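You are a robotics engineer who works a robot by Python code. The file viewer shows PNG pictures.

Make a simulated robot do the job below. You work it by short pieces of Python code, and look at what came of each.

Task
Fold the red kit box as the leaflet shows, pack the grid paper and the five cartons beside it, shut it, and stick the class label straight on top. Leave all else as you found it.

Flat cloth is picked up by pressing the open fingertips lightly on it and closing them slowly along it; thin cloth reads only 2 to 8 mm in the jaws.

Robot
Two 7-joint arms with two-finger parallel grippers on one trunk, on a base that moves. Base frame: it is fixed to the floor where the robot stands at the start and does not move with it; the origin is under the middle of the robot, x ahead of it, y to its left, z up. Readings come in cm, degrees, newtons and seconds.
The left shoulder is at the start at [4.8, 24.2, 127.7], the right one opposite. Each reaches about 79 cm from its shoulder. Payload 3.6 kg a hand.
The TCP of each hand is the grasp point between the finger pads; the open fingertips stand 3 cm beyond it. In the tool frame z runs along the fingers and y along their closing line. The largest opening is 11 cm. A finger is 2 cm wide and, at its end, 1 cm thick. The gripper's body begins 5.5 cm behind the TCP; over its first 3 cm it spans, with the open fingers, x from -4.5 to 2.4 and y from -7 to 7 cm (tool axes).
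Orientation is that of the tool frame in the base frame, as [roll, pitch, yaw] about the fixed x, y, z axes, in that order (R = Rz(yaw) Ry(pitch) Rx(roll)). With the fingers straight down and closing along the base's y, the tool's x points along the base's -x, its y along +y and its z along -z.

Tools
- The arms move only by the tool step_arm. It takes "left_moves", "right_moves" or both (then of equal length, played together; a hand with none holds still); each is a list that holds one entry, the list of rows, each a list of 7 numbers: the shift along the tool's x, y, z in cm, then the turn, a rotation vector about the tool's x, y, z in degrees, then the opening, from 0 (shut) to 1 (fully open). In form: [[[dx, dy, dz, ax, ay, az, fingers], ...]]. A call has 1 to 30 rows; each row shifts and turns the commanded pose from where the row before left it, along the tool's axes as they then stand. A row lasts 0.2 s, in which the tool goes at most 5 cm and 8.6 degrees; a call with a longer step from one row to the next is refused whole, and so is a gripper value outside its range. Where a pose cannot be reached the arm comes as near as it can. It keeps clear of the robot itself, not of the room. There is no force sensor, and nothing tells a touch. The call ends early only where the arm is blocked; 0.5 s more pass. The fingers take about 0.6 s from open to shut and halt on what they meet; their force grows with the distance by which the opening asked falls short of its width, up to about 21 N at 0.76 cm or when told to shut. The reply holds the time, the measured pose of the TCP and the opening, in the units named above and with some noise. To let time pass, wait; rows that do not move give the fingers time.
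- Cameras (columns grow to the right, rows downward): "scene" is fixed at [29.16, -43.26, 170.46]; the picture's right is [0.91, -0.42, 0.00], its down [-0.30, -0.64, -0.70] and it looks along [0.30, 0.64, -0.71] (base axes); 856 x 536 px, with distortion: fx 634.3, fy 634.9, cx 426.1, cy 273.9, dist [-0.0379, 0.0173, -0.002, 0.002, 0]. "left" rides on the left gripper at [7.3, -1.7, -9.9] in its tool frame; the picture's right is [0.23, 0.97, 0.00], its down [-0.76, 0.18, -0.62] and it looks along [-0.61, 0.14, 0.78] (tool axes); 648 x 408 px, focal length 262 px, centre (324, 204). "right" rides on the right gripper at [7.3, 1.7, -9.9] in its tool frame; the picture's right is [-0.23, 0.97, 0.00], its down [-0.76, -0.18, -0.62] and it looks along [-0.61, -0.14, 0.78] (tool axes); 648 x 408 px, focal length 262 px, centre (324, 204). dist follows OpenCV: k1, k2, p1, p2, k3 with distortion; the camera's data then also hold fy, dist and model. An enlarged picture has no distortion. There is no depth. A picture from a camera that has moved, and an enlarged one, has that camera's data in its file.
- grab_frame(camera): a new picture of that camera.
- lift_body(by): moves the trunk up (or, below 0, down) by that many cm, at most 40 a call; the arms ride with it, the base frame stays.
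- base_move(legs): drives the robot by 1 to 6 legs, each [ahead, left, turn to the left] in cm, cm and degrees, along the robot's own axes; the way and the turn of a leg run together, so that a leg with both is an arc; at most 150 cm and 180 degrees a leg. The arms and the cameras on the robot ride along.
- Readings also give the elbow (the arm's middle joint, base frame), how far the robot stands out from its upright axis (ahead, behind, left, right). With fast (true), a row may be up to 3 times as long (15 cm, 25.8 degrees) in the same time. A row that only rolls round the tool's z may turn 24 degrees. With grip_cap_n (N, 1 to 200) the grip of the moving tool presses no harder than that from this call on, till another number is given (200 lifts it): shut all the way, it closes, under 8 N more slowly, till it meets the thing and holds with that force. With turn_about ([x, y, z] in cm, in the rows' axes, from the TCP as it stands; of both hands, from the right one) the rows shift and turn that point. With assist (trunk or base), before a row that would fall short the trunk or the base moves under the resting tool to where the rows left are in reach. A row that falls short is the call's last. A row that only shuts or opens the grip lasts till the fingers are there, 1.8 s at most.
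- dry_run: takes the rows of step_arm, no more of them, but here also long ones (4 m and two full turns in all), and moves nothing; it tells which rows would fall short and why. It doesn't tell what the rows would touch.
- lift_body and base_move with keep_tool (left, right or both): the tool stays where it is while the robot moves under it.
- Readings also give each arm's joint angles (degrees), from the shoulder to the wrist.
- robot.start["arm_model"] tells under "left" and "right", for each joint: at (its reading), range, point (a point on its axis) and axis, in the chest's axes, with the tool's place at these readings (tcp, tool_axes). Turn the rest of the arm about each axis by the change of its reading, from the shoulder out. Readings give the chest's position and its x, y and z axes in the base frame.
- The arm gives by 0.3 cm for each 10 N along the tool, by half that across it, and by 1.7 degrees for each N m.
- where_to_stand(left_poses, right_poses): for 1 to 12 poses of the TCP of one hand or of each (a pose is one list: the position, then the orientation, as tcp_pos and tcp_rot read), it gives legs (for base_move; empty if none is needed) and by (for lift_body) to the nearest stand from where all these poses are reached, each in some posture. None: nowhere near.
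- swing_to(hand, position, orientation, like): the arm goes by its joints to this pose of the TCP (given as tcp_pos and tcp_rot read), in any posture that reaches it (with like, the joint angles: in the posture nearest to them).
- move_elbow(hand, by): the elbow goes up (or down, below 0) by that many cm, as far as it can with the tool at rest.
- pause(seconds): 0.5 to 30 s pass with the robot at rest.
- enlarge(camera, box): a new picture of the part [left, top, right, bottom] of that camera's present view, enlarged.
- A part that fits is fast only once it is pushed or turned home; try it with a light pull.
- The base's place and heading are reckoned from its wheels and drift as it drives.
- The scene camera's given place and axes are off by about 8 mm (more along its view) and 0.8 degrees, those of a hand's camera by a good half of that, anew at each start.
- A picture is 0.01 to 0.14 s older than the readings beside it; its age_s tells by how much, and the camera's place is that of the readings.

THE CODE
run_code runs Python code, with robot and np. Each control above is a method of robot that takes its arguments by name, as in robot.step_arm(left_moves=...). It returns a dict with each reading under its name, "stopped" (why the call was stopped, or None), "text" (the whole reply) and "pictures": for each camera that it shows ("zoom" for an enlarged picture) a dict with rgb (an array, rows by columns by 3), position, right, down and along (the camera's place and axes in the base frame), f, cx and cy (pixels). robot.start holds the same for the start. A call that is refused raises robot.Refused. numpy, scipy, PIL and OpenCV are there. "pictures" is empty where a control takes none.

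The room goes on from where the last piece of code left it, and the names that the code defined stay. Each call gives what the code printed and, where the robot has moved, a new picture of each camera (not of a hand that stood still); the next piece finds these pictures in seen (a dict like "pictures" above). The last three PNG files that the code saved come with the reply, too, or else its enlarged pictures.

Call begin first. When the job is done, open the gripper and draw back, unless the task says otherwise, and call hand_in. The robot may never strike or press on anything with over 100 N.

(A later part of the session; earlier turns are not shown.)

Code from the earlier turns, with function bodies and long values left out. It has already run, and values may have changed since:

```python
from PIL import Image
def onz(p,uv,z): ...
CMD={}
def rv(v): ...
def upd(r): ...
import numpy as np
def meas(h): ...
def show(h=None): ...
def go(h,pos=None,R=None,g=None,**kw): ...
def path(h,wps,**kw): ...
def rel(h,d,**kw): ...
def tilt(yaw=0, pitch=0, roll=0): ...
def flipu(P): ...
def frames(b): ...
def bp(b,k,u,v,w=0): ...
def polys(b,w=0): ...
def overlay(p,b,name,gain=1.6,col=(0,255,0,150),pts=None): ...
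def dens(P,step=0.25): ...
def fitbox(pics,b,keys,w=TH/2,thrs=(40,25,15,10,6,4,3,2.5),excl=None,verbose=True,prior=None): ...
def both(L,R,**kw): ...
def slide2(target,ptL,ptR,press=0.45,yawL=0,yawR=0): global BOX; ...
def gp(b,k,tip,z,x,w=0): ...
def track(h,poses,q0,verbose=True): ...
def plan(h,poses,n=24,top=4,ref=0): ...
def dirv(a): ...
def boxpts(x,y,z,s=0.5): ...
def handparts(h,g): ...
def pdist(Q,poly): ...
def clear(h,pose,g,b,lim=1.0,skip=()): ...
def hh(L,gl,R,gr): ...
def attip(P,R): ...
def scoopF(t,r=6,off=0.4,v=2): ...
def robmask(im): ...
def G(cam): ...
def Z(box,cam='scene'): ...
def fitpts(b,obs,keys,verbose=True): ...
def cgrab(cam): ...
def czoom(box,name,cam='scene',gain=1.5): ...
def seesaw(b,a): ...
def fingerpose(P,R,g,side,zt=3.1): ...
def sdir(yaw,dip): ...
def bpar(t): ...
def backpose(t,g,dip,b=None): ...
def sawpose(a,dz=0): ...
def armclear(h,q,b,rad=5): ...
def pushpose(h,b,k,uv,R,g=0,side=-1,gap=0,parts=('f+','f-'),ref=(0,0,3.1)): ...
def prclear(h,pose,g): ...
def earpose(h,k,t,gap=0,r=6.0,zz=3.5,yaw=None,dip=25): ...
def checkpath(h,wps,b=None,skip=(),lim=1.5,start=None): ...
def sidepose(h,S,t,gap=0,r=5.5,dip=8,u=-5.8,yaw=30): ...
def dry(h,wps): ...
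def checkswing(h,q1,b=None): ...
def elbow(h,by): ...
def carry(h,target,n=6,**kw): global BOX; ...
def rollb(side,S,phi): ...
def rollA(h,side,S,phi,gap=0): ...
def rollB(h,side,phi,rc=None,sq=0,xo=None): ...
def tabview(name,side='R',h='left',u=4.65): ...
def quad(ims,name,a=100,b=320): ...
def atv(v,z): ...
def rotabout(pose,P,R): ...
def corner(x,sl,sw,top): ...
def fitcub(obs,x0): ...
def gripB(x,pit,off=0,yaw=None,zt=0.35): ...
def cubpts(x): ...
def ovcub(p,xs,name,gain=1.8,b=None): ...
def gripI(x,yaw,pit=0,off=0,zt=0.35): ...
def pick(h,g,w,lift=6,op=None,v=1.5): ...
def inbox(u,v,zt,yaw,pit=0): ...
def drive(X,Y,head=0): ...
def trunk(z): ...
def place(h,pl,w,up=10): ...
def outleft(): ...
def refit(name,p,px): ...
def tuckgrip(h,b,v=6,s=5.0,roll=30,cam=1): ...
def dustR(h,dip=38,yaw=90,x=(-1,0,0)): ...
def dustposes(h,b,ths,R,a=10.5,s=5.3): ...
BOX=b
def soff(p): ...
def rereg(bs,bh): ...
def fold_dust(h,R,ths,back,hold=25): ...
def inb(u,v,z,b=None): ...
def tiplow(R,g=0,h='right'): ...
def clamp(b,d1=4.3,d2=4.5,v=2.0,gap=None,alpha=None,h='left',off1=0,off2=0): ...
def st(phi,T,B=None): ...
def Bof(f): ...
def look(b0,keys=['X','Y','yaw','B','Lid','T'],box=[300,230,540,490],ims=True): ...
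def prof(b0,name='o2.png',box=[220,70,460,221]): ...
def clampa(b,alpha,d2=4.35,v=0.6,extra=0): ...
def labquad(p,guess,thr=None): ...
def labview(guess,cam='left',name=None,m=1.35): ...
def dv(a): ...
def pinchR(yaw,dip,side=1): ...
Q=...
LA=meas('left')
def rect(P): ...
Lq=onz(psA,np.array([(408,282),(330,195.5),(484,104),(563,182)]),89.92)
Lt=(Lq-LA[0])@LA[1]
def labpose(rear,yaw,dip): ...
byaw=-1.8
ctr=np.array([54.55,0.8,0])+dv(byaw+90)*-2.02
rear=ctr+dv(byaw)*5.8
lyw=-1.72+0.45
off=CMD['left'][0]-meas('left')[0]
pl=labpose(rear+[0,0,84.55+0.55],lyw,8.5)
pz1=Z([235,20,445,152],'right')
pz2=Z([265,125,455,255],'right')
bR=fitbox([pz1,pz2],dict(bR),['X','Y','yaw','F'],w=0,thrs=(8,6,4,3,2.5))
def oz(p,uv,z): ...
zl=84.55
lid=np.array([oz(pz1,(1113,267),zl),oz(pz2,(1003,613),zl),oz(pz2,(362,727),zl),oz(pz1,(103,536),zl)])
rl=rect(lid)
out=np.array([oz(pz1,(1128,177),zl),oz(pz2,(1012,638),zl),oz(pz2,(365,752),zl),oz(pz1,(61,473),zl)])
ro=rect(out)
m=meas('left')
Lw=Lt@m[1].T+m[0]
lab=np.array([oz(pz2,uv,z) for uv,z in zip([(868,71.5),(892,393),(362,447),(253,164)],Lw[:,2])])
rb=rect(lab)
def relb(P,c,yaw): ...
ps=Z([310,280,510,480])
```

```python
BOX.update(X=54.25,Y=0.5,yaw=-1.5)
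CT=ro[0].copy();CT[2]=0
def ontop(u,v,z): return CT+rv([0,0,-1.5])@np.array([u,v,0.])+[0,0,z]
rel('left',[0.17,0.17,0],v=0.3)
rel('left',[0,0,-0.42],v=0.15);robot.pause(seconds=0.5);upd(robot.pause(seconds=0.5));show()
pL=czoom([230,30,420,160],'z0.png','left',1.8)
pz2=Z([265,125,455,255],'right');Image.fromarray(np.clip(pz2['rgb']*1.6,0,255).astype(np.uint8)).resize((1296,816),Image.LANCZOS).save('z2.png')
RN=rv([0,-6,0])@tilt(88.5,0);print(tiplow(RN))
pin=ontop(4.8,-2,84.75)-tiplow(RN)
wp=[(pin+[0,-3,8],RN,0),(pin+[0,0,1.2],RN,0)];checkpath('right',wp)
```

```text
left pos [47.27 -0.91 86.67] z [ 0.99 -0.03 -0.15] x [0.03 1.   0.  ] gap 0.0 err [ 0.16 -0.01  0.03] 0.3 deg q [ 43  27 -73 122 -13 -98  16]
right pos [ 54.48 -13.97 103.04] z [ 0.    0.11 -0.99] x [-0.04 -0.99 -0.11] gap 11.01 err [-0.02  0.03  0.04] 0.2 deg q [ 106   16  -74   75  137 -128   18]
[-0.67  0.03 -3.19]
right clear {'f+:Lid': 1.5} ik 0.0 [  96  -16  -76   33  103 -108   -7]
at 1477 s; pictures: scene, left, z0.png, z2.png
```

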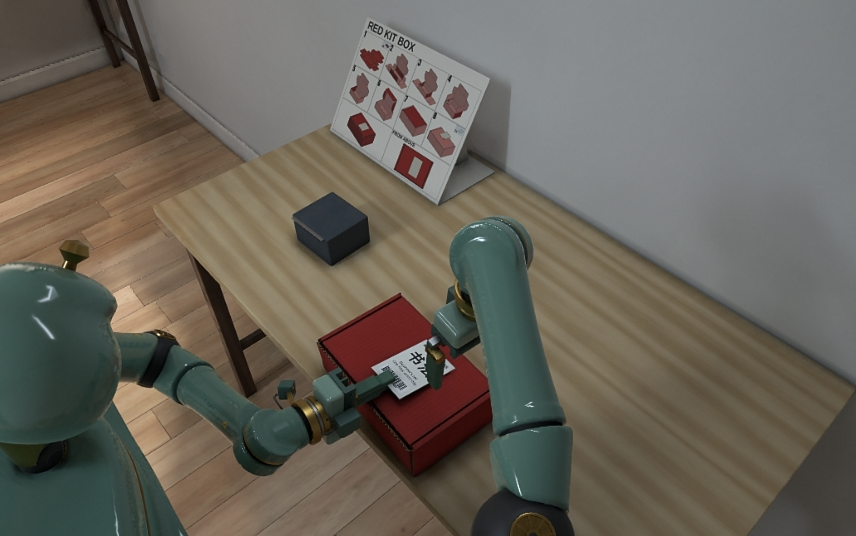

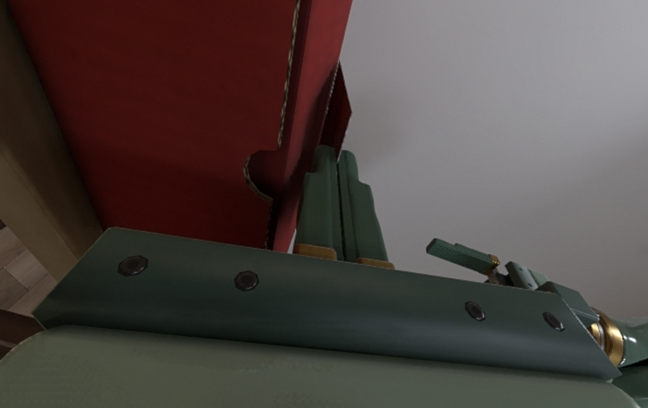

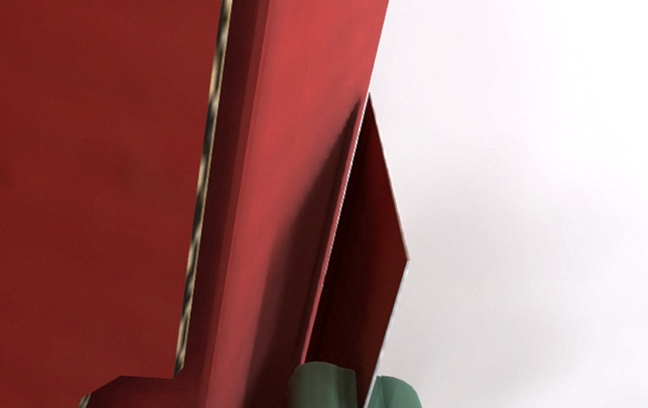

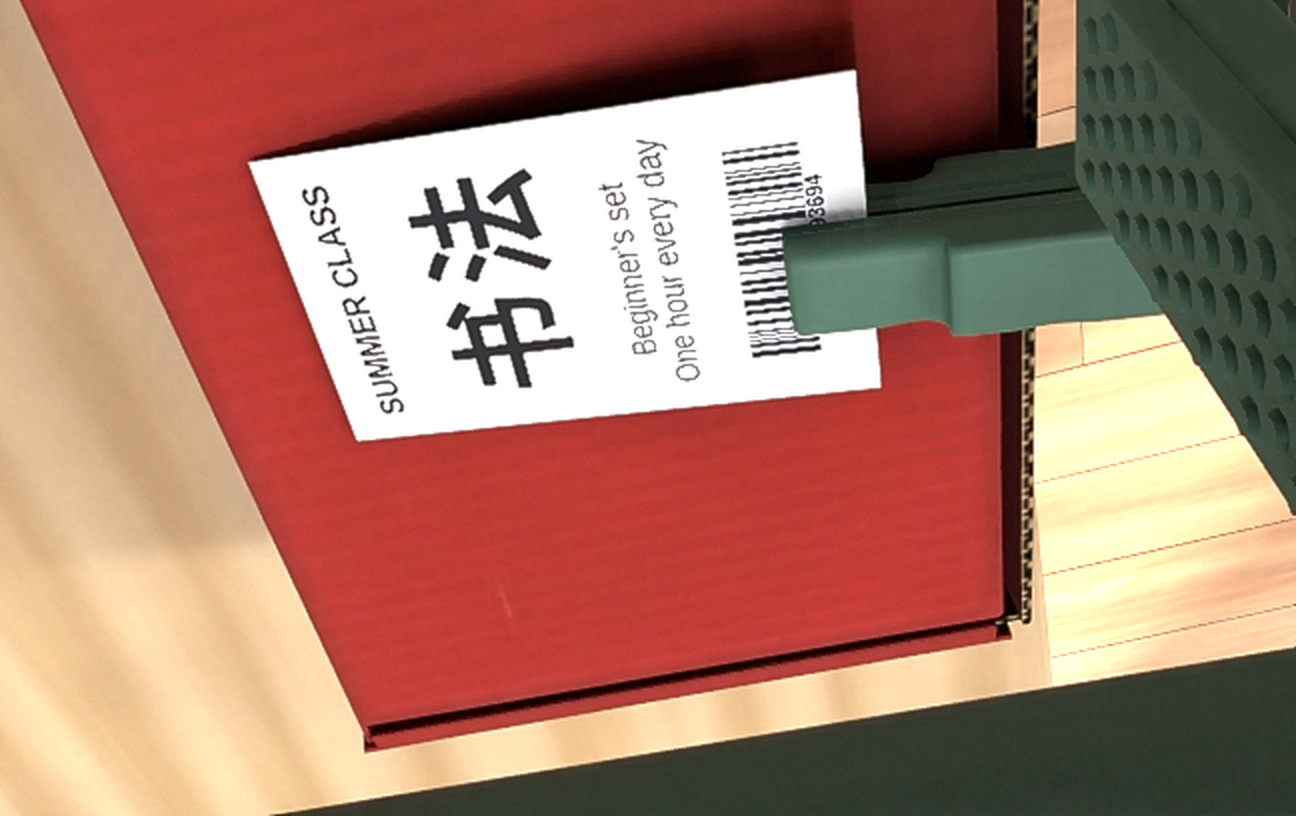

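```python
m=meas('left');Lw=Lt@m[1].T+m[0]
lab=np.array([oz(pz2,uv,z) for uv,z in zip([(855.5,69.5),(881,388),(357,441.5),(248,161)],Lw[:,2])]);print(np.round(relb(lab,ro[0],ro[1]),2),rect(lab)[1]-ro[1])
rel('left',[0,0,-0.15],v=0.15)
RN=rv([0,-9,0])@tilt(88.5,5);print(tiplow(RN))
pin=ontop(4.8,-2.2,84.75)-tiplow(RN)
wp=[(pin+[0,-3,8],RN,0),(pin+[0,0,1.0],RN,0)];checkpath('right',wp);dry('right',wp+[(pin+[0,0,-0.5],RN,0)])
path('right',wp);robot.pause(seconds=0.5);upd(robot.pause(seconds=0.5));show()
e0=meas('right')[0]-CMD['right'][0]
pL=czoom([230,30,420,160],'z0.png','left',1.8)
```

```text
[[-5.65 -5.89  1.85]
 [-5.67  1.87  1.88]
 [ 5.77  1.9   0.14]
 [ 5.77 -5.88  0.13]] 0.10617030543811445
[-0.51 -0.45 -3.27]
right clear {'f+:Lid': 1.3, 'f-:Lid': 1.4} ik 0.0 [  93   -9  -74   46   98 -104   -3]
every row is in reach
left pos [47.25 -0.95 86.57] z [ 0.99 -0.03 -0.15] x [0.03 1.   0.  ] gap 0.0 err [ 0.14 -0.04  0.08] 0.3 deg q [ 42  27 -74 122 -13 -98  16]
right pos [59.44 -1.5  88.91] z [ 0.16  0.09 -0.98] x [-0.01 -1.   -0.09] gap 0.02 err [-0.13 -0.14 -0.11] 0.2 deg q [  92   -9  -74   47   99 -104   -3]
at 1481 s; pictures: scene, right, z0.png
```

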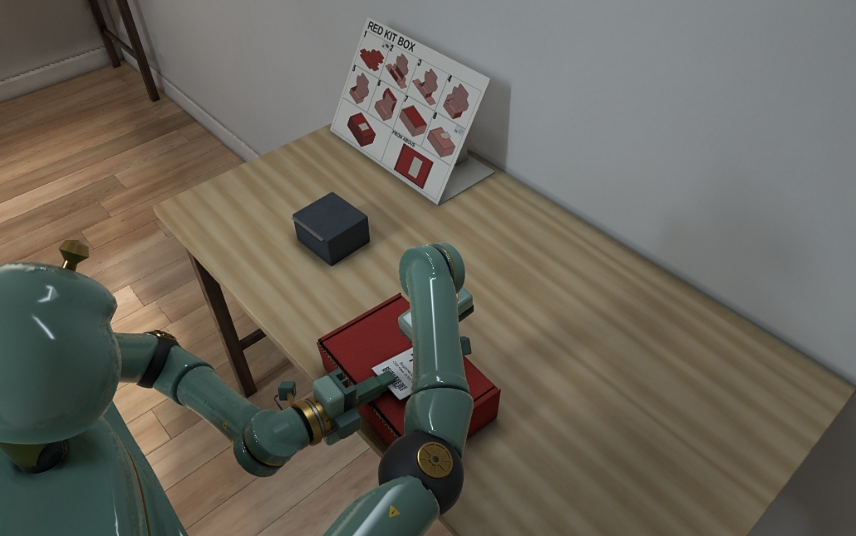

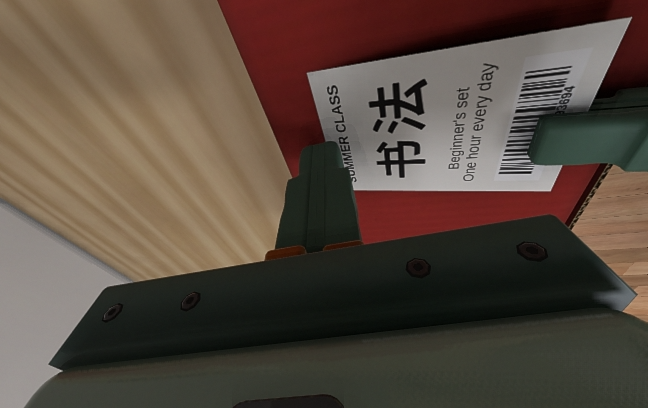

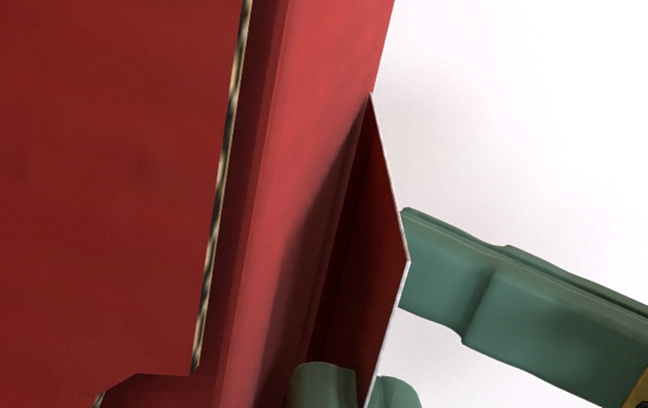

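```python
def mavg(h,n=3):
    P=[]
    for i in range(n): upd(robot.pause(seconds=0.5));P.append(meas(h)[0])
    return np.mean(P,0)
for dz in (0.45,0.25,0.1,-0.05,-0.2,-0.35):
    go('right',pin+[0,0,dz],RN,0,v=0.2);m=mavg('right',2);e=m-CMD['right'][0];print(dz,np.round(m,2),np.round(e,2))
    if dz==0.45: e0=e
    if e[2]-e0[2]>0.17: break
pL=czoom([230,30,420,160],'z0.png','left',1.8);show()
```

```text
0.45 [59.65 -1.37 88.29] [ 0.09 -0.01 -0.18]
0.25 [59.51 -1.33 88.28] [-0.05  0.03  0.01]
left pos [47.25 -0.95 86.57] z [ 0.99 -0.03 -0.15] x [0.03 1.   0.  ] gap 0.0 err [ 0.14 -0.04  0.08] 0.3 deg q [ 42  27 -74 122 -13 -98  16]
right pos [59.51 -1.33 88.29] z [ 0.16  0.09 -0.98] x [-0.01 -1.   -0.09] gap 0.02 err [-0.05  0.04  0.02] 0.2 deg q [  92   -9  -74   46   98 -103   -3]
at 1484 s; pictures: scene, right, z0.png
```

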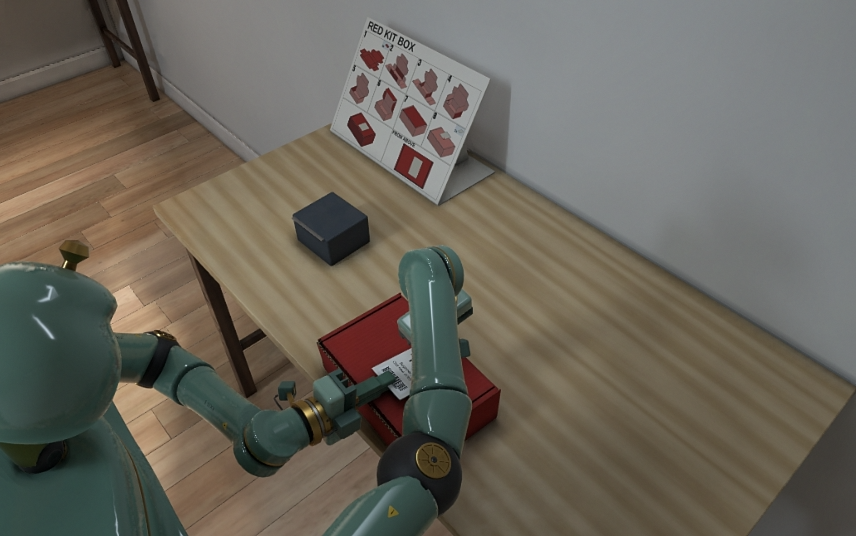

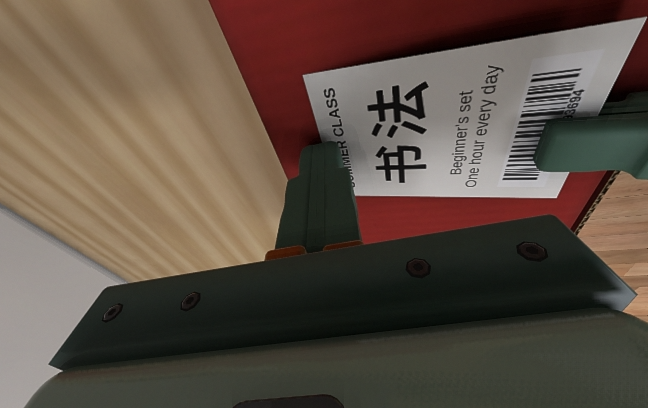

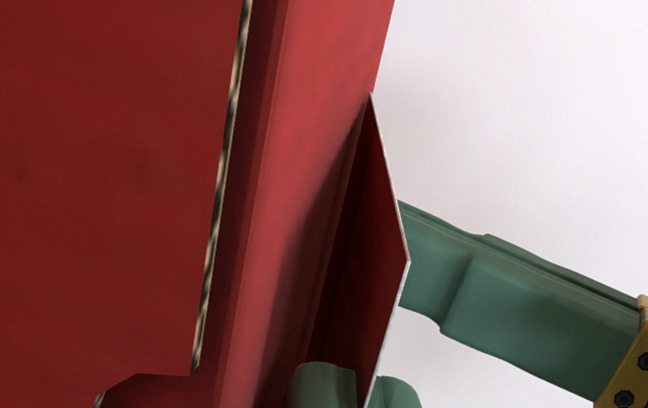

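```python
for dz in (0.05,-0.15,-0.3,-0.45):
    go('right',pin+[0,0,dz],RN,0,v=0.2);m=mavg('right',2);e=m-CMD['right'][0];print(dz,np.round(m,2),np.round(e,2),np.round(meas('left')[0],2))
    if e[2]>0.17: break
pL=czoom([230,30,420,160],'z0.png','left',1.8);show()
```

```text
0.05 [59.59 -1.37 88.16] [ 0.03 -0.    0.09] [47.25 -0.95 86.57]
-0.15 [59.54 -1.3  87.87] [-0.02  0.07 -0.  ] [47.24 -0.94 86.57]
-0.3 [59.45 -1.31 87.98] [-0.11  0.05  0.25] [47.23 -0.94 86.57]
left pos [47.23 -0.94 86.57] z [ 0.99 -0.02 -0.15] x [0.02 1.   0.01] gap 0.0 err [ 0.12 -0.04  0.08] 0.3 deg q [ 42  27 -74 122 -13 -98  16]
right pos [59.45 -1.31 87.98] z [ 0.16  0.09 -0.98] x [-0.01 -1.   -0.09] gap 0.02 err [-0.11  0.05  0.26] 0.2 deg q [  92  -10  -74   45   97 -103   -4]
at 1488 s; pictures: scene, right, z0.png
```

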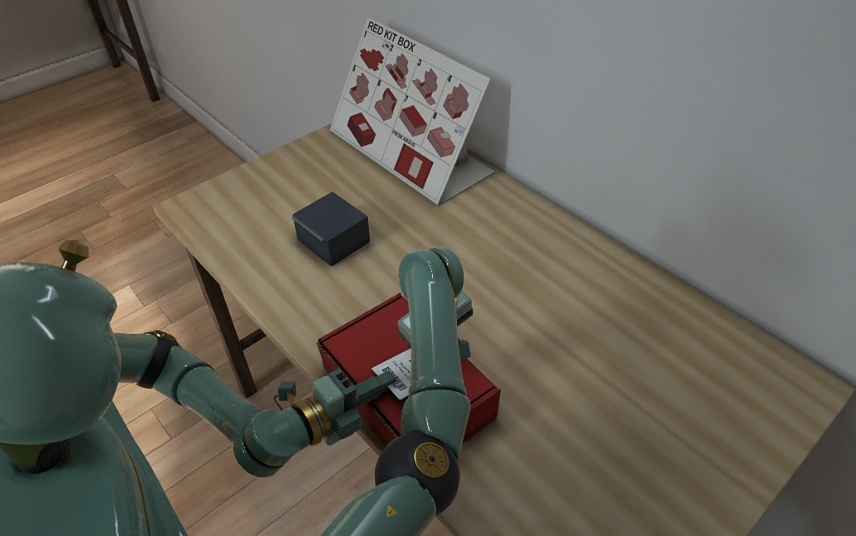

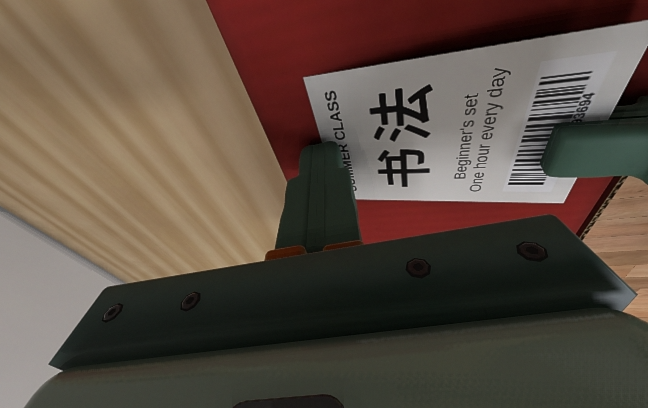

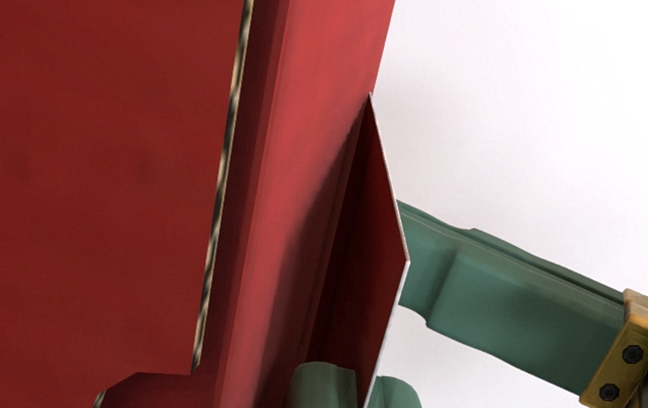

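```python
for dz in (-0.45,-0.58):
    go('right',pin+[0,0,dz],RN,0,v=0.2);m=mavg('right',2);e=m-CMD['right'][0];print(dz,np.round(m,2),np.round(e,2),np.round(meas('left')[0],2))
pL=czoom([230,30,420,160],'z0.png','left',1.8);show()
```

```text
-0.45 [59.46 -1.3  87.94] [-0.11  0.06  0.37] [47.24 -0.94 86.57]
-0.58 [59.64 -1.32 87.74] [0.08 0.04 0.3 ] [47.24 -0.94 86.56]
left pos [47.24 -0.94 86.56] z [ 0.99 -0.02 -0.15] x [0.02 1.   0.  ] gap 0.0 err [ 0.13 -0.04  0.07] 0.3 deg q [ 42  26 -73 122 -13 -98  16]
right pos [59.64 -1.31 87.74] z [ 0.15  0.09 -0.98] x [-0.01 -1.   -0.09] gap 0.02 err [0.08 0.05 0.3 ] 0.2 deg q [  92  -10  -74   45   97 -102   -4]
at 1491 s; pictures: scene, z0.png
```

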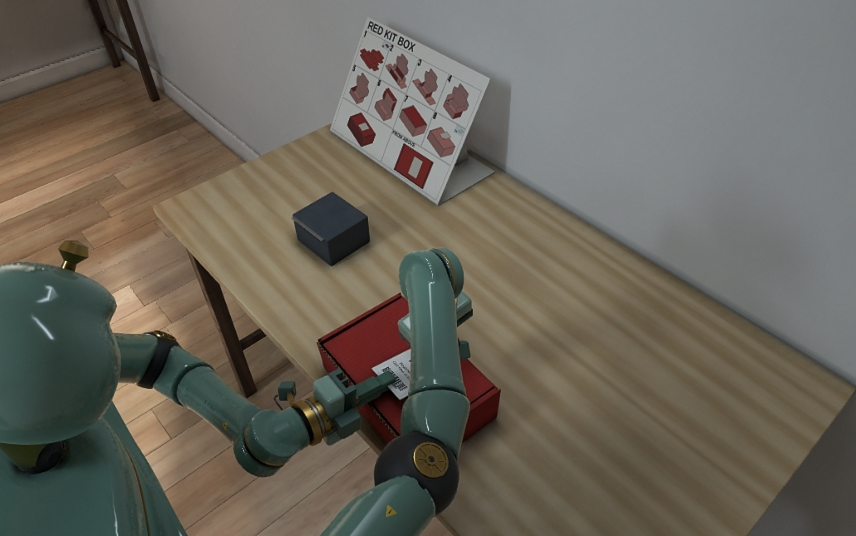

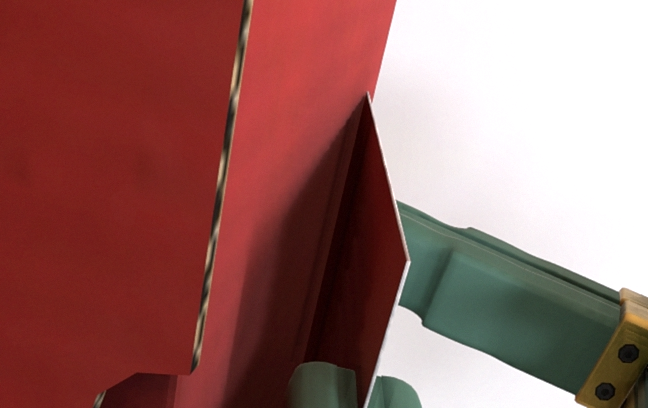

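```python
p,R=CMD['left']
path('left',[(p+R[:,1]*0.2,R,0.04),(p+R[:,1]*0.3,R,0.07)],v=0.15);robot.pause(seconds=0.5)
p,R=CMD['left']
path('left',[(p-R[:,2]*1.2+[0,0,-0.2],R,0.07),(p-R[:,2]*3.0+[0,0,-0.3],R,0.07)],v=0.2);robot.pause(seconds=0.5);upd(robot.pause(seconds=0.5));show()
pL=czoom([230,30,420,160],'z0.png','left',1.8);pR=G('right');Image.fromarray(pR['rgb']).save('z1.png')
```

```text
left pos [44.28 -0.79 87.08] z [ 0.99 -0.02 -0.15] x [0.02 1.   0.  ] gap 0.84 err [0.1  0.04 0.15] 0.4 deg q [  39   27  -75  126  -14 -102   16]
right pos [59.52 -1.28 87.65] z [ 0.16  0.09 -0.98] x [-0.01 -1.   -0.09] gap 0.02 err [-0.05  0.09  0.21] 0.2 deg q [  91  -10  -74   45   97 -102   -5]
at 1497 s; pictures: scene, left, z0.png, z1.png
```

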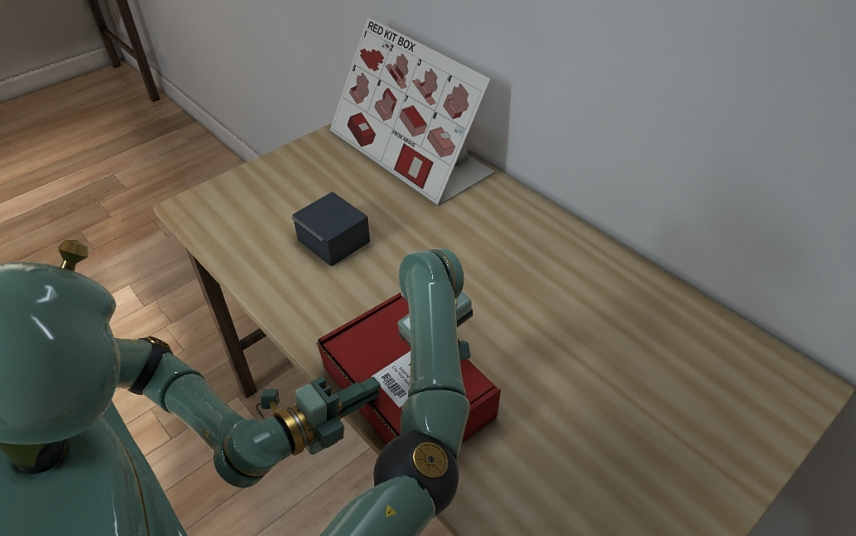

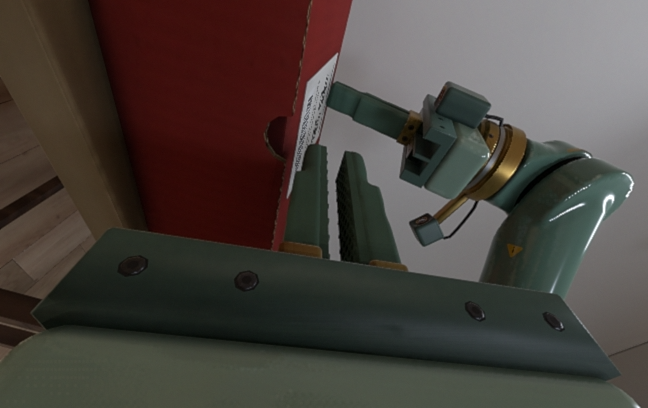

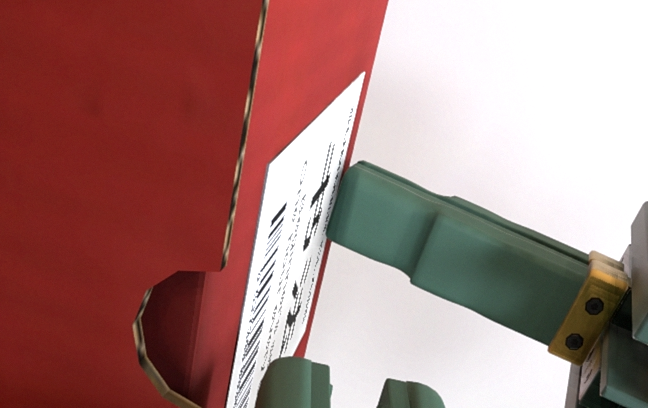

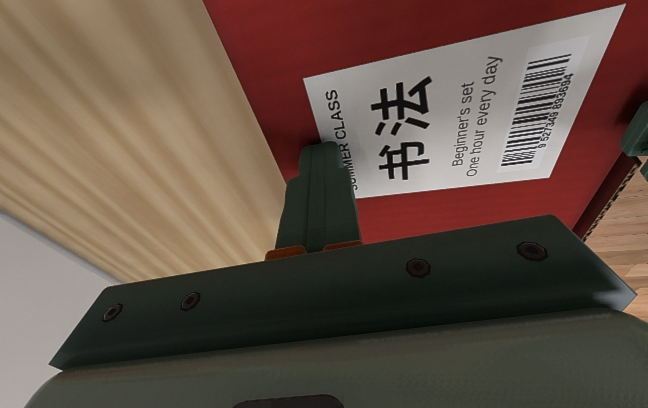

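```python
p,R=CMD['left']
w=[(p+[-1,0,3],R,0.1),(p+[0,10,8],R,0.3),((46,22,96),pinchR(-20,30,1),0.8)]
checkpath('left',w);path('left',w)
go('right',pin+[0,0,1.5],RN,0,v=0.3)
go('right',(54.5,-14,103),tilt(88,6),1);robot.pause(seconds=0.5);upd(robot.pause(seconds=0.5))
pz1=Z([235,20,445,152],'right');pz2=Z([265,125,455,255],'right');pz3=Z([270,100,440,215],'right')
for n,p in (('z1.png',pz1),('z2.png',pz2)): Image.fromarray(np.clip(p['rgb']*1.6,0,255).astype(np.uint8)).resize((p['rgb'].shape[1]*2,p['rgb'].shape[0]*2),Image.LANCZOS).save(n)
LT=np.array([ontop(u,v,84.4) for u,v in ((-5.8,-5.87),(-5.8,1.83),(5.8,1.83),(5.8,-5.87))])
Q=labquad(pz3,LT);lab=np.array([onz(pz3,Q[j:j+1],z)[0] for j,z in enumerate((84.25,84.25,84.5,84.5))]);print(np.round(relb(lab,ro[0],ro[1]),2),rect(lab)[1]-ro[1],rect(lab)[2:])
```

```text
left clear {} ik 5.0 [ 54  90 -54 139  43 -40 -22]
Traceback (most recent call last):
  File "code183", line 3, in <module>
    checkpath('left',w);path('left',w)
                        ~~~~^^^^^^^^^^
Stop: precheck left row 4/11 e=0.6 q=[  40.   41.  -65.  142.   -3. -103.   11.] pos=[43.94  6.66 93.68]
at 1497 s; pictures: none, as the robot has not moved
```

```python
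go('right',pin+[0,0,2.0],RN,0,v=0.3)
go('left',CMD['left'][0]+[0,0,1.5],None,0.1,v=0.5)
trunk(117);show()
p,R=CMD['left']
w=[(p+[3,12,0],pinchR(-10,25,1),0.3),((50,22,96),tilt(-55,28),0.8)]
checkpath('left',w);dry('left',w)
```

```text
chest [  3.2   -8.26 116.93]
left pos [44.33 -0.73 94.27] z [ 0.99 -0.02 -0.15] x [0.02 1.   0.  ] gap 1.13 err [0. 0. 0.] 0.0 deg q [ 14  12 -47 125 -28 -74 -18]
right pos [59.68 -1.33 95.77] z [ 0.16  0.09 -0.98] x [-0.01 -1.   -0.1 ] gap 0.02 err [0. 0. 0.] 0.0 deg q [  85  -19  -47   32   75 -110  -13]
left clear {} ik 0.0 [  44   44  -15  102  110 -120   13]
every row is in reach
at 1502 s; pictures: scene, right, left
```

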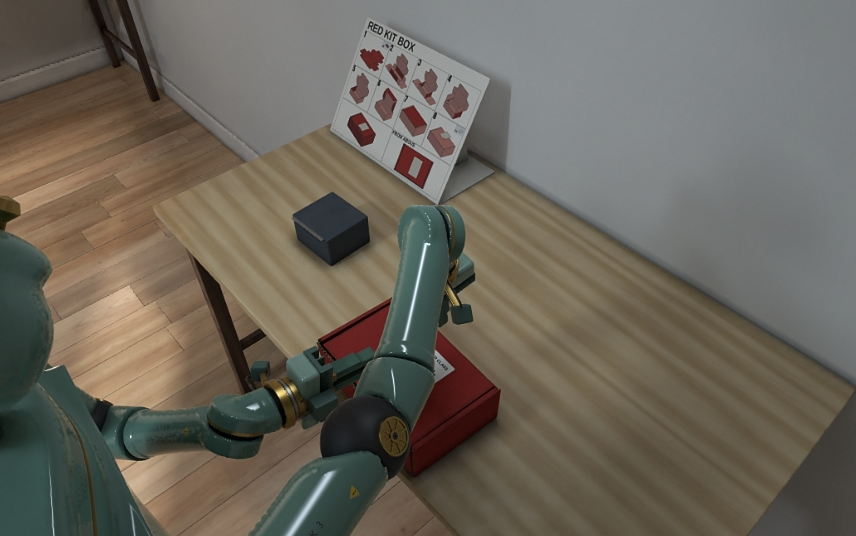

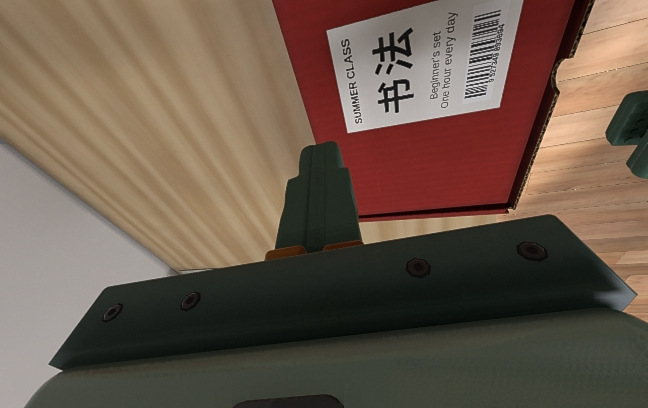

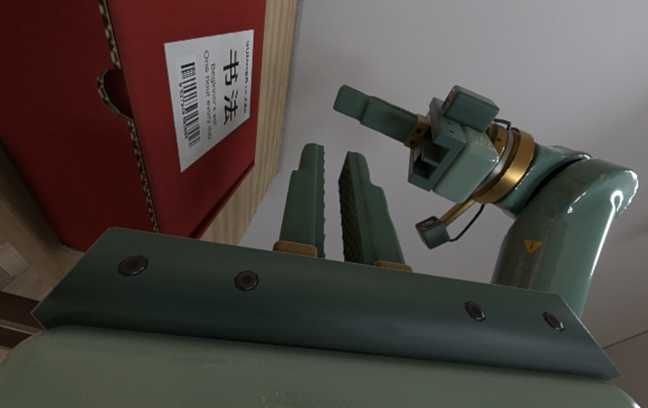

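```python
path('left',w)
go('right',(54.5,-14,103),tilt(88,6),1)
drive(3,-3,0.2)
go('right',(54.5,-14,103),tilt(88,6),1);robot.pause(seconds=0.5);upd(robot.pause(seconds=0.5));show()
pz1=Z([235,20,445,152],'right');pz2=Z([265,125,455,255],'right');pz3=Z([270,100,440,215],'right')
for n,p in (('z1.png',pz1),('z2.png',pz2)): Image.fromarray(np.clip(p['rgb']*1.6,0,255).astype(np.uint8)).resize((p['rgb'].shape[1]*2,p['rgb'].shape[0]*2),Image.LANCZOS).save(n)
LT=np.array([ontop(u,v,84.4) for u,v in ((-5.8,-5.87),(-5.8,1.83),(5.8,1.83),(5.8,-5.87))])
Q=labquad(pz3,LT);lab=np.array([onz(pz3,Q[j:j+1],z)[0] for j,z in enumerate((84.25,84.25,84.5,84.5))]);print(np.round(lab,2),rect(lab))
```

```text
base [ 3.13 -3.4 ] 0.3
left pos [56.13 26.7  95.84] z [ 0.27 -0.39 -0.88] x [-0.51  0.72 -0.47] gap 8.82 err [-0.04 -0.02  0.03] 0.0 deg q [  45   44  -16  102  110 -118   13]
right pos [ 54.55 -13.97 103.03] z [ 0.    0.1  -0.99] x [-0.03 -0.99 -0.1 ] gap 11.0 err [0.05 0.03 0.03] 0.2 deg q [  86   25  -61   94  134 -138   29]
[[48.4  -5.15 84.25]
 [48.56  2.49 84.25]
 [60.08  2.35 84.5 ]
 [59.92 -5.34 84.5 ]] (array([54.24, -1.41, 84.38]), np.float64(-0.9222672772062925), np.float64(11.528067825033308), np.float64(7.66574841638917))
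at 1511 s; pictures: scene, right, left, z1.png, z2.png
```

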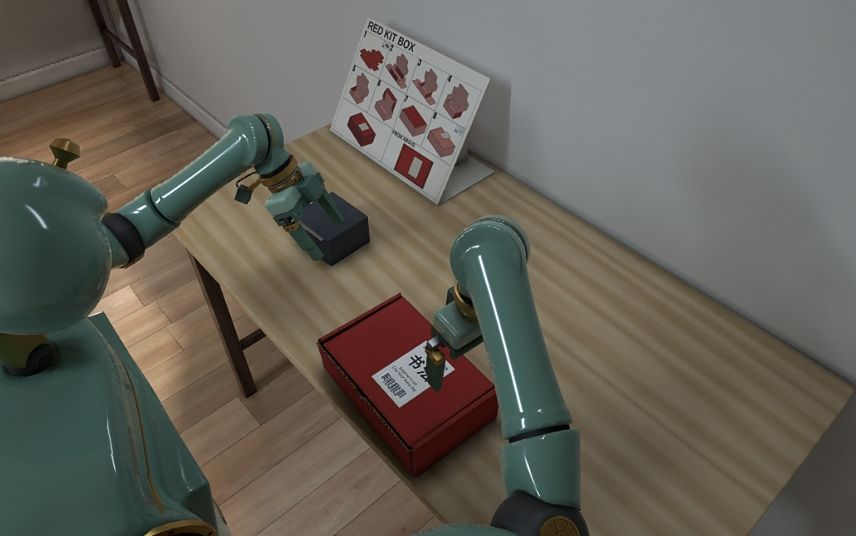

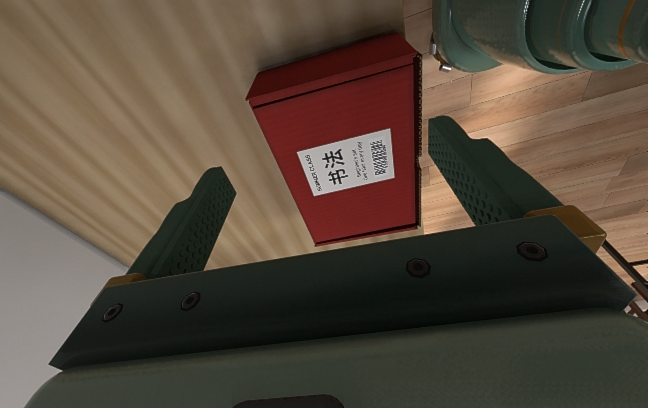

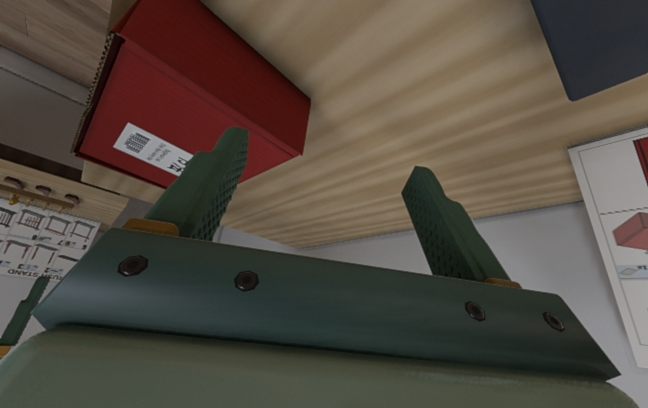

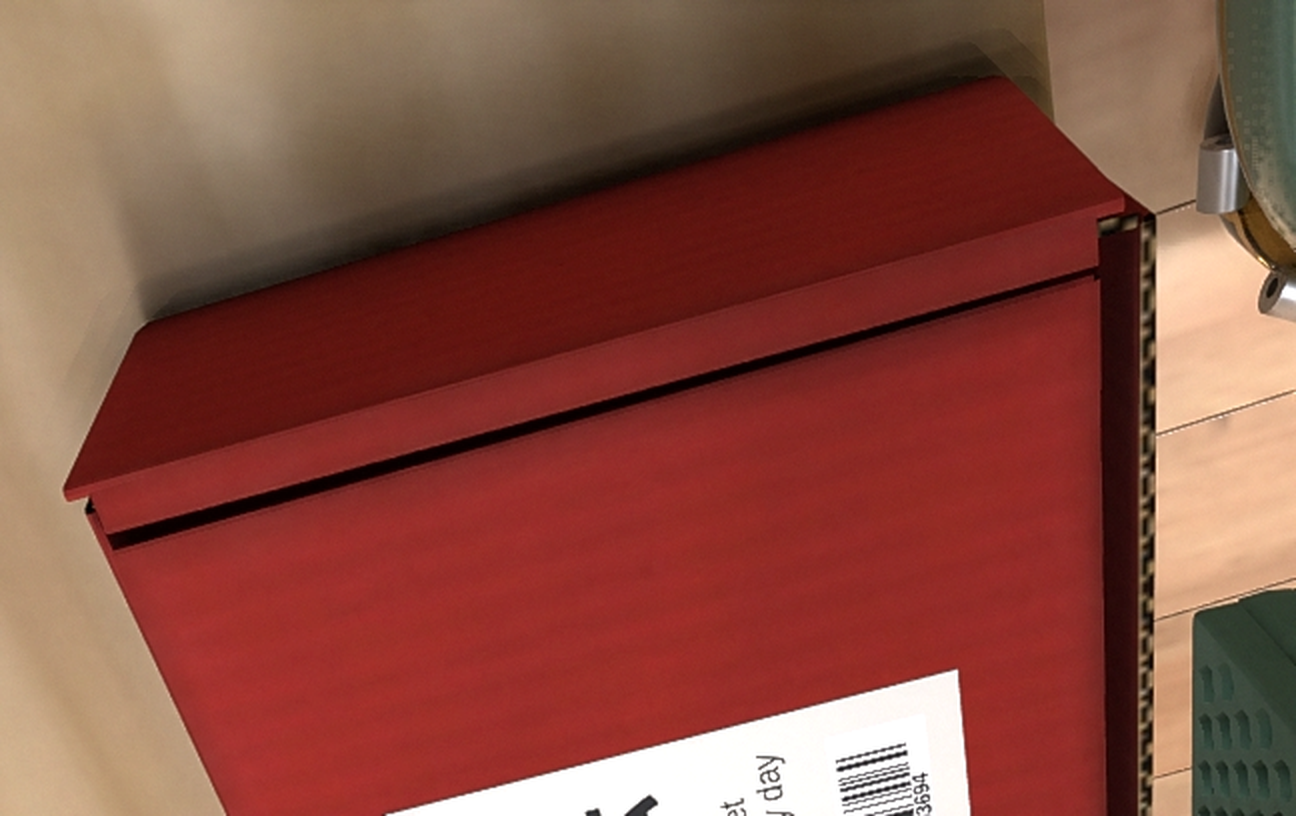

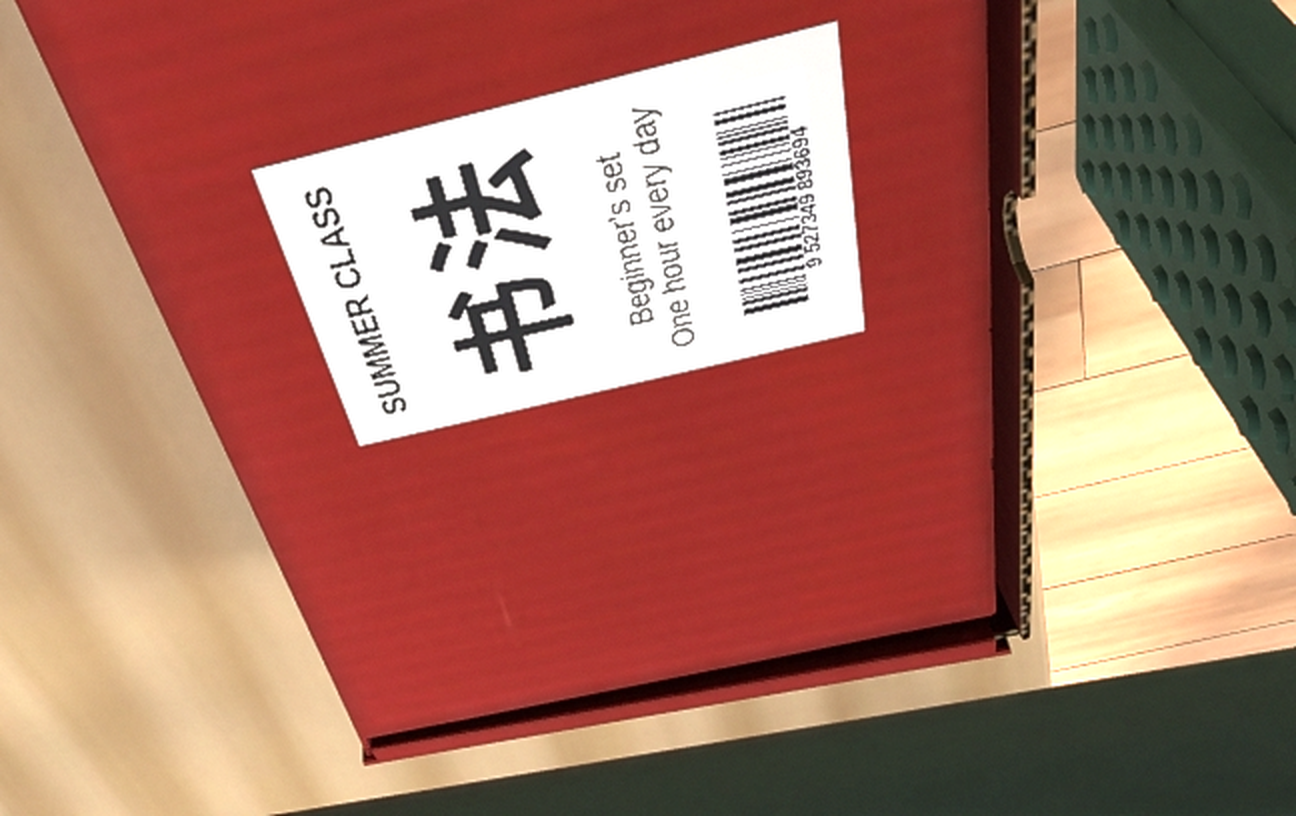

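```python
zf,zb=84.1,84.55
lid=np.array([oz(pz1,(1100,280),zf),oz(pz2,(995,612),zf),oz(pz2,(362,738),zb),oz(pz1,(108,550),zb)]);rl=rect(lid);print('lid',rl)
lab=np.array([oz(pz2,uv,z) for uv,z in zip([(837,21),(864.5,331),(360,446),(251,169)],(84.22,84.22,84.52,84.52))]);rb=rect(lab)
print(np.round(relb(lab,rl[0],rl[1]),2),np.round(relb(rb[0],rl[0],rl[1]),2),rb[1]-rl[1],rb[2:])
```

```text
lid (array([54.36,  0.66, 84.33]), np.float64(-1.4489175457857493), np.float64(17.223075942039433), np.float64(24.67126426534414))
[[-5.83 -5.97 -0.11]
 [-5.86  1.73 -0.11]
 [ 5.67  1.83  0.19]
 [ 5.72 -5.91  0.19]] [-0.07 -2.08  0.04] 0.3493859090938416 (np.float64(11.54666714495954), np.float64(7.721088850989469))
at 1511 s; pictures: none, as the robot has not moved
```

```python
CT=rl[0].copy();CT[2]=0
RQ=tilt(60,0)
def zs(u): return 84.36+0.026*u
first=True
for u,v in ((0,-2.05),(4.2,-4.4),(4.2,0.3),(0,0.3),(-4.2,0.3),(-4.2,-2.05),(-4.2,-4.4),(0,-4.4),(0,-2.05)):
    P=ontop(u,v,zs(u)+3.1)
    if first:
        w=[(P+[0,-2,7],RQ,0),(P+[0,0,1.2],RQ,0)];checkpath('right',w,lim=0.5);path('right',w);first=False
    else: go('right',P+[0,0,1.2],RQ,0,v=1.2)
    go('right',P+[0,0,-0.45],RQ,0,v=0.3);upd(robot.pause(seconds=1.5));print(u,v,np.round(meas('right')[0]-CMD['right'][0],2),round(meas('right')[0][2]-3.1,2))
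    go('right',P+[0,0,1.2],RQ,0,v=0.5)
go('right',(54.5,-14,103),tilt(88,6),1)
```

```text
right clear {} ik 0.0 [  75    3  -71   75  104 -123   48]
0 -2.05 [-0.15  0.09  0.43] 84.34
4.2 -4.4 [-0.08 -0.08  0.42] 84.44
4.2 0.3 [-0.07  0.02  0.39] 84.41
0 0.3 [ 0.08 -0.08  0.42] 84.33
-4.2 0.3 [0.09 0.06 0.35] 84.15
-4.2 -2.05 [0.08 0.09 0.32] 84.12
-4.2 -4.4 [ 0.07 -0.04  0.42] 84.22
0 -4.4 [ 0.11 -0.04  0.48] 84.39
0 -2.05 [-0.01 -0.16  0.36] 84.27
at 1561 s; pictures: scene
```

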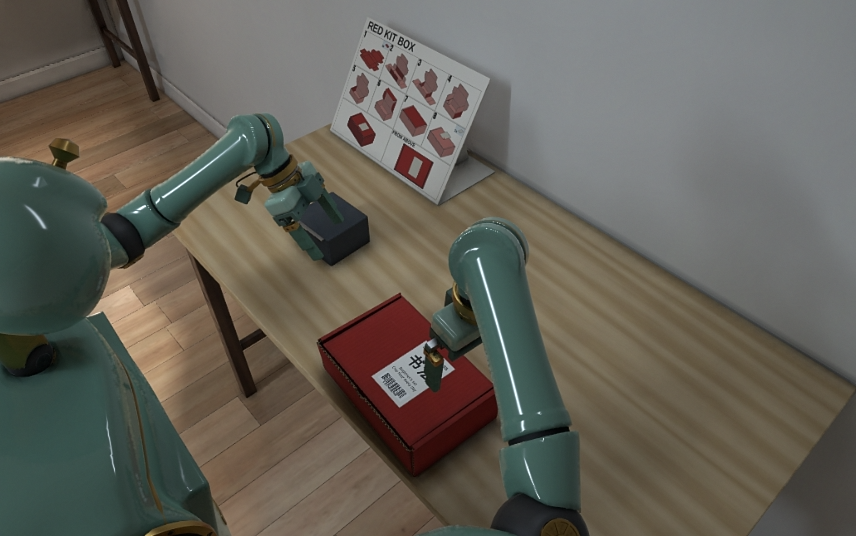

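```python
def shot(n):
    robot.pause(seconds=0.5);upd(robot.pause(seconds=0.5))
    p=Z([300,270,520,490]);return p
def park(): go('right',(50,-30,100),tilt(60,10),0)
def rel_scene(p,name):
    Q=labquad(p,LT);lab=np.array([onz(p,Q[j:j+1],z)[0] for j,z in enumerate((84.22,84.22,84.52,84.52))])
    b=fitbox([p],dict(BOX,Lid=92.4,F=88),['X','Y','yaw'],w=0,thrs=(8,6,4,3,2.5));r=rect(lab)
    print('label in box',np.round(relb(r[0],np.array([b['X'],b['Y'],0]),b['yaw'])[:2],2),round(r[1]-b['yaw'],2));Image.fromarray(np.clip(p['rgb']*1.5,0,255).astype(np.uint8)).save(name)
park();pa=shot(0);rel_scene(pa,'z1.png')
P=ontop(0,-2.6,zs(0)+3.1)
path('right',[(P+[0,-3,7],RQ,0),(P+[0,0,1.2],RQ,0)]);go('right',P+[0,0,-0.25],RQ,0,v=0.3);print(np.round(meas('right')[0]-CMD['right'][0],2))
go('right',P+[0,0.9,-0.25],RQ,0,v=0.15);print(np.round(meas('right')[0]-CMD['right'][0],2))
go('right',P+[0,0.9,1.5],RQ,0,v=0.4);go('right',P+[0,-3,8],RQ,0)
park();pb=shot(1);rel_scene(pb,'z2.png')
```

```text
{'X': 54.45, 'Y': 0.65, 'yaw': -1.81} res 0.31 used [0.53]
label in box [ 0.13 -1.96] 0.26
[-0.15 -0.13  0.24]
[-0.14 -0.22  0.15]
{'X': 54.52, 'Y': 0.52, 'yaw': -1.64} res 0.39 used [0.51]
label in box [ 0.12 -1.49] 0.12
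at 1574 s; pictures: scene, right, z1.png, z2.png
```

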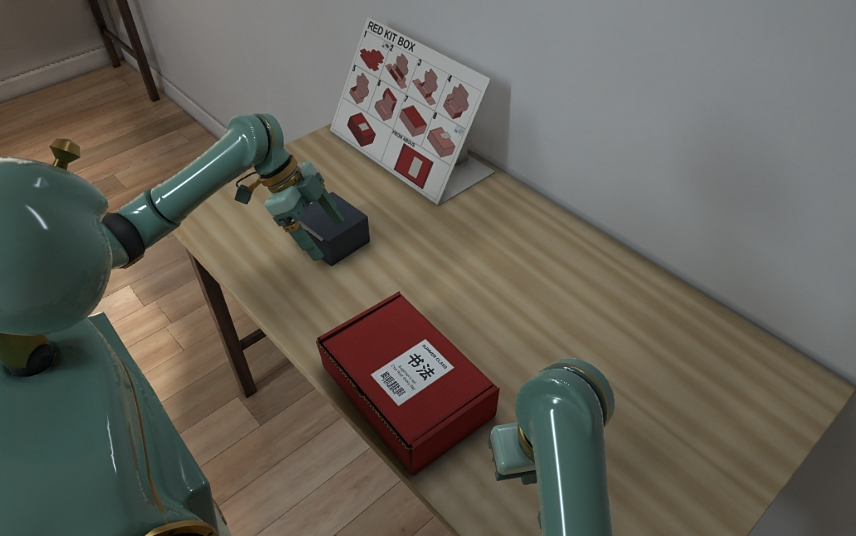

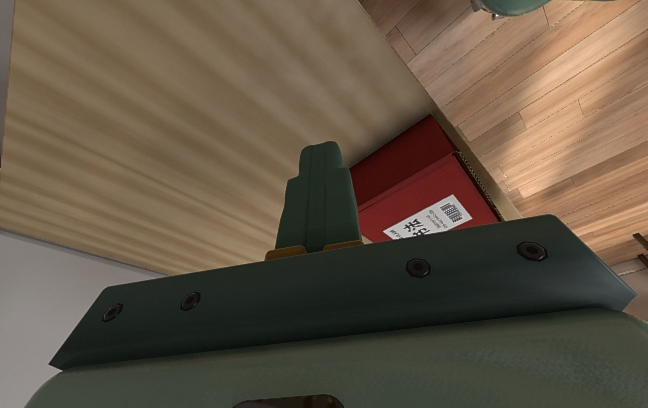

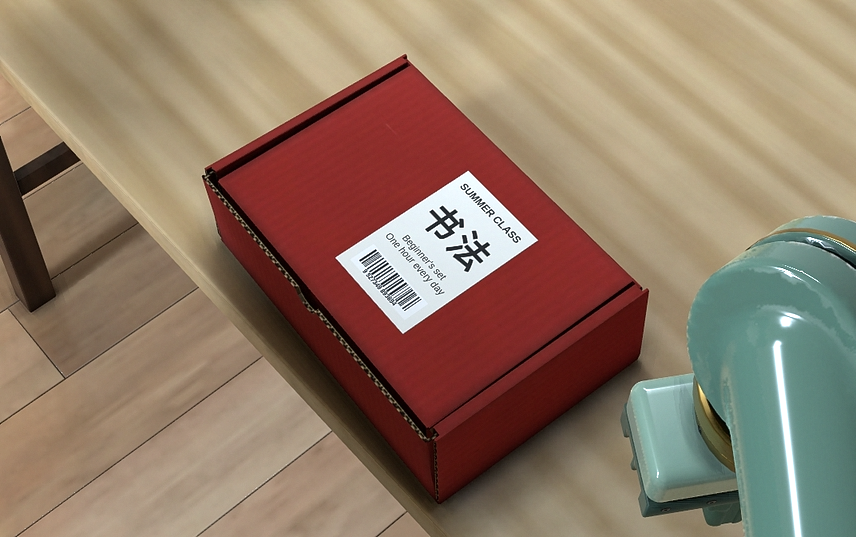

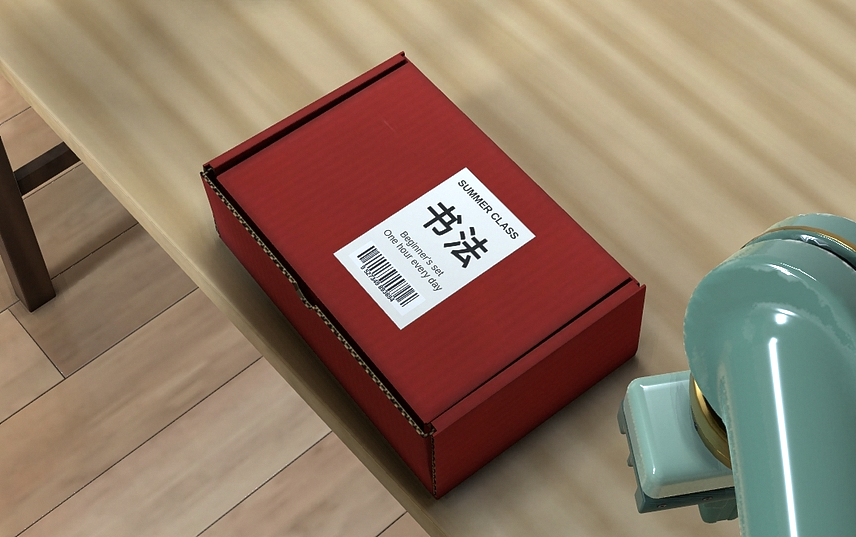

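```python
both([((48,30,103),tilt(-30,15),1)],[((46,-32,103),tilt(40,10),1)])
drive(-10,-3,0.3)
robot.pause(seconds=30);upd(robot.pause(seconds=0.5));show()
BOX.update(X=54.45,Y=1.05,yaw=-1.8)
pc=Z([300,270,520,490]);rel_scene(pc,'z1.png')
print('change in 30+ s',np.abs(pc['rgb'][40:500,195:610].astype(float)-pb['rgb'][40:500,195:610]).mean())
ps=czoom([255,10,515,280],'z2.png','scene',1.2)
```

```text
base [-10.1   -3.38] 0.3
left pos [ 34.76  30.7  103.29] z [ 0.22 -0.13 -0.97] x [-0.84  0.48 -0.25] gap 11.02 err [-0.03 -0.    0.04] 0.1 deg q [  59   66  -31  120  127 -126   58]
right pos [ 32.75 -31.38 102.79] z [ 0.13  0.11 -0.99] x [-0.76 -0.63 -0.17] gap 11.0 err [-0.02 -0.    0.03] 0.0 deg q [  76   66  -52  124  131 -123   58]
{'X': 54.57, 'Y': 1.0, 'yaw': -1.78} res 0.59 used [0.57]
label in box [ 0.09 -1.96] 0.29
change in 30+ s 6.236928583900821
at 1608 s; pictures: scene, right, left, z1.png, z2.png
```

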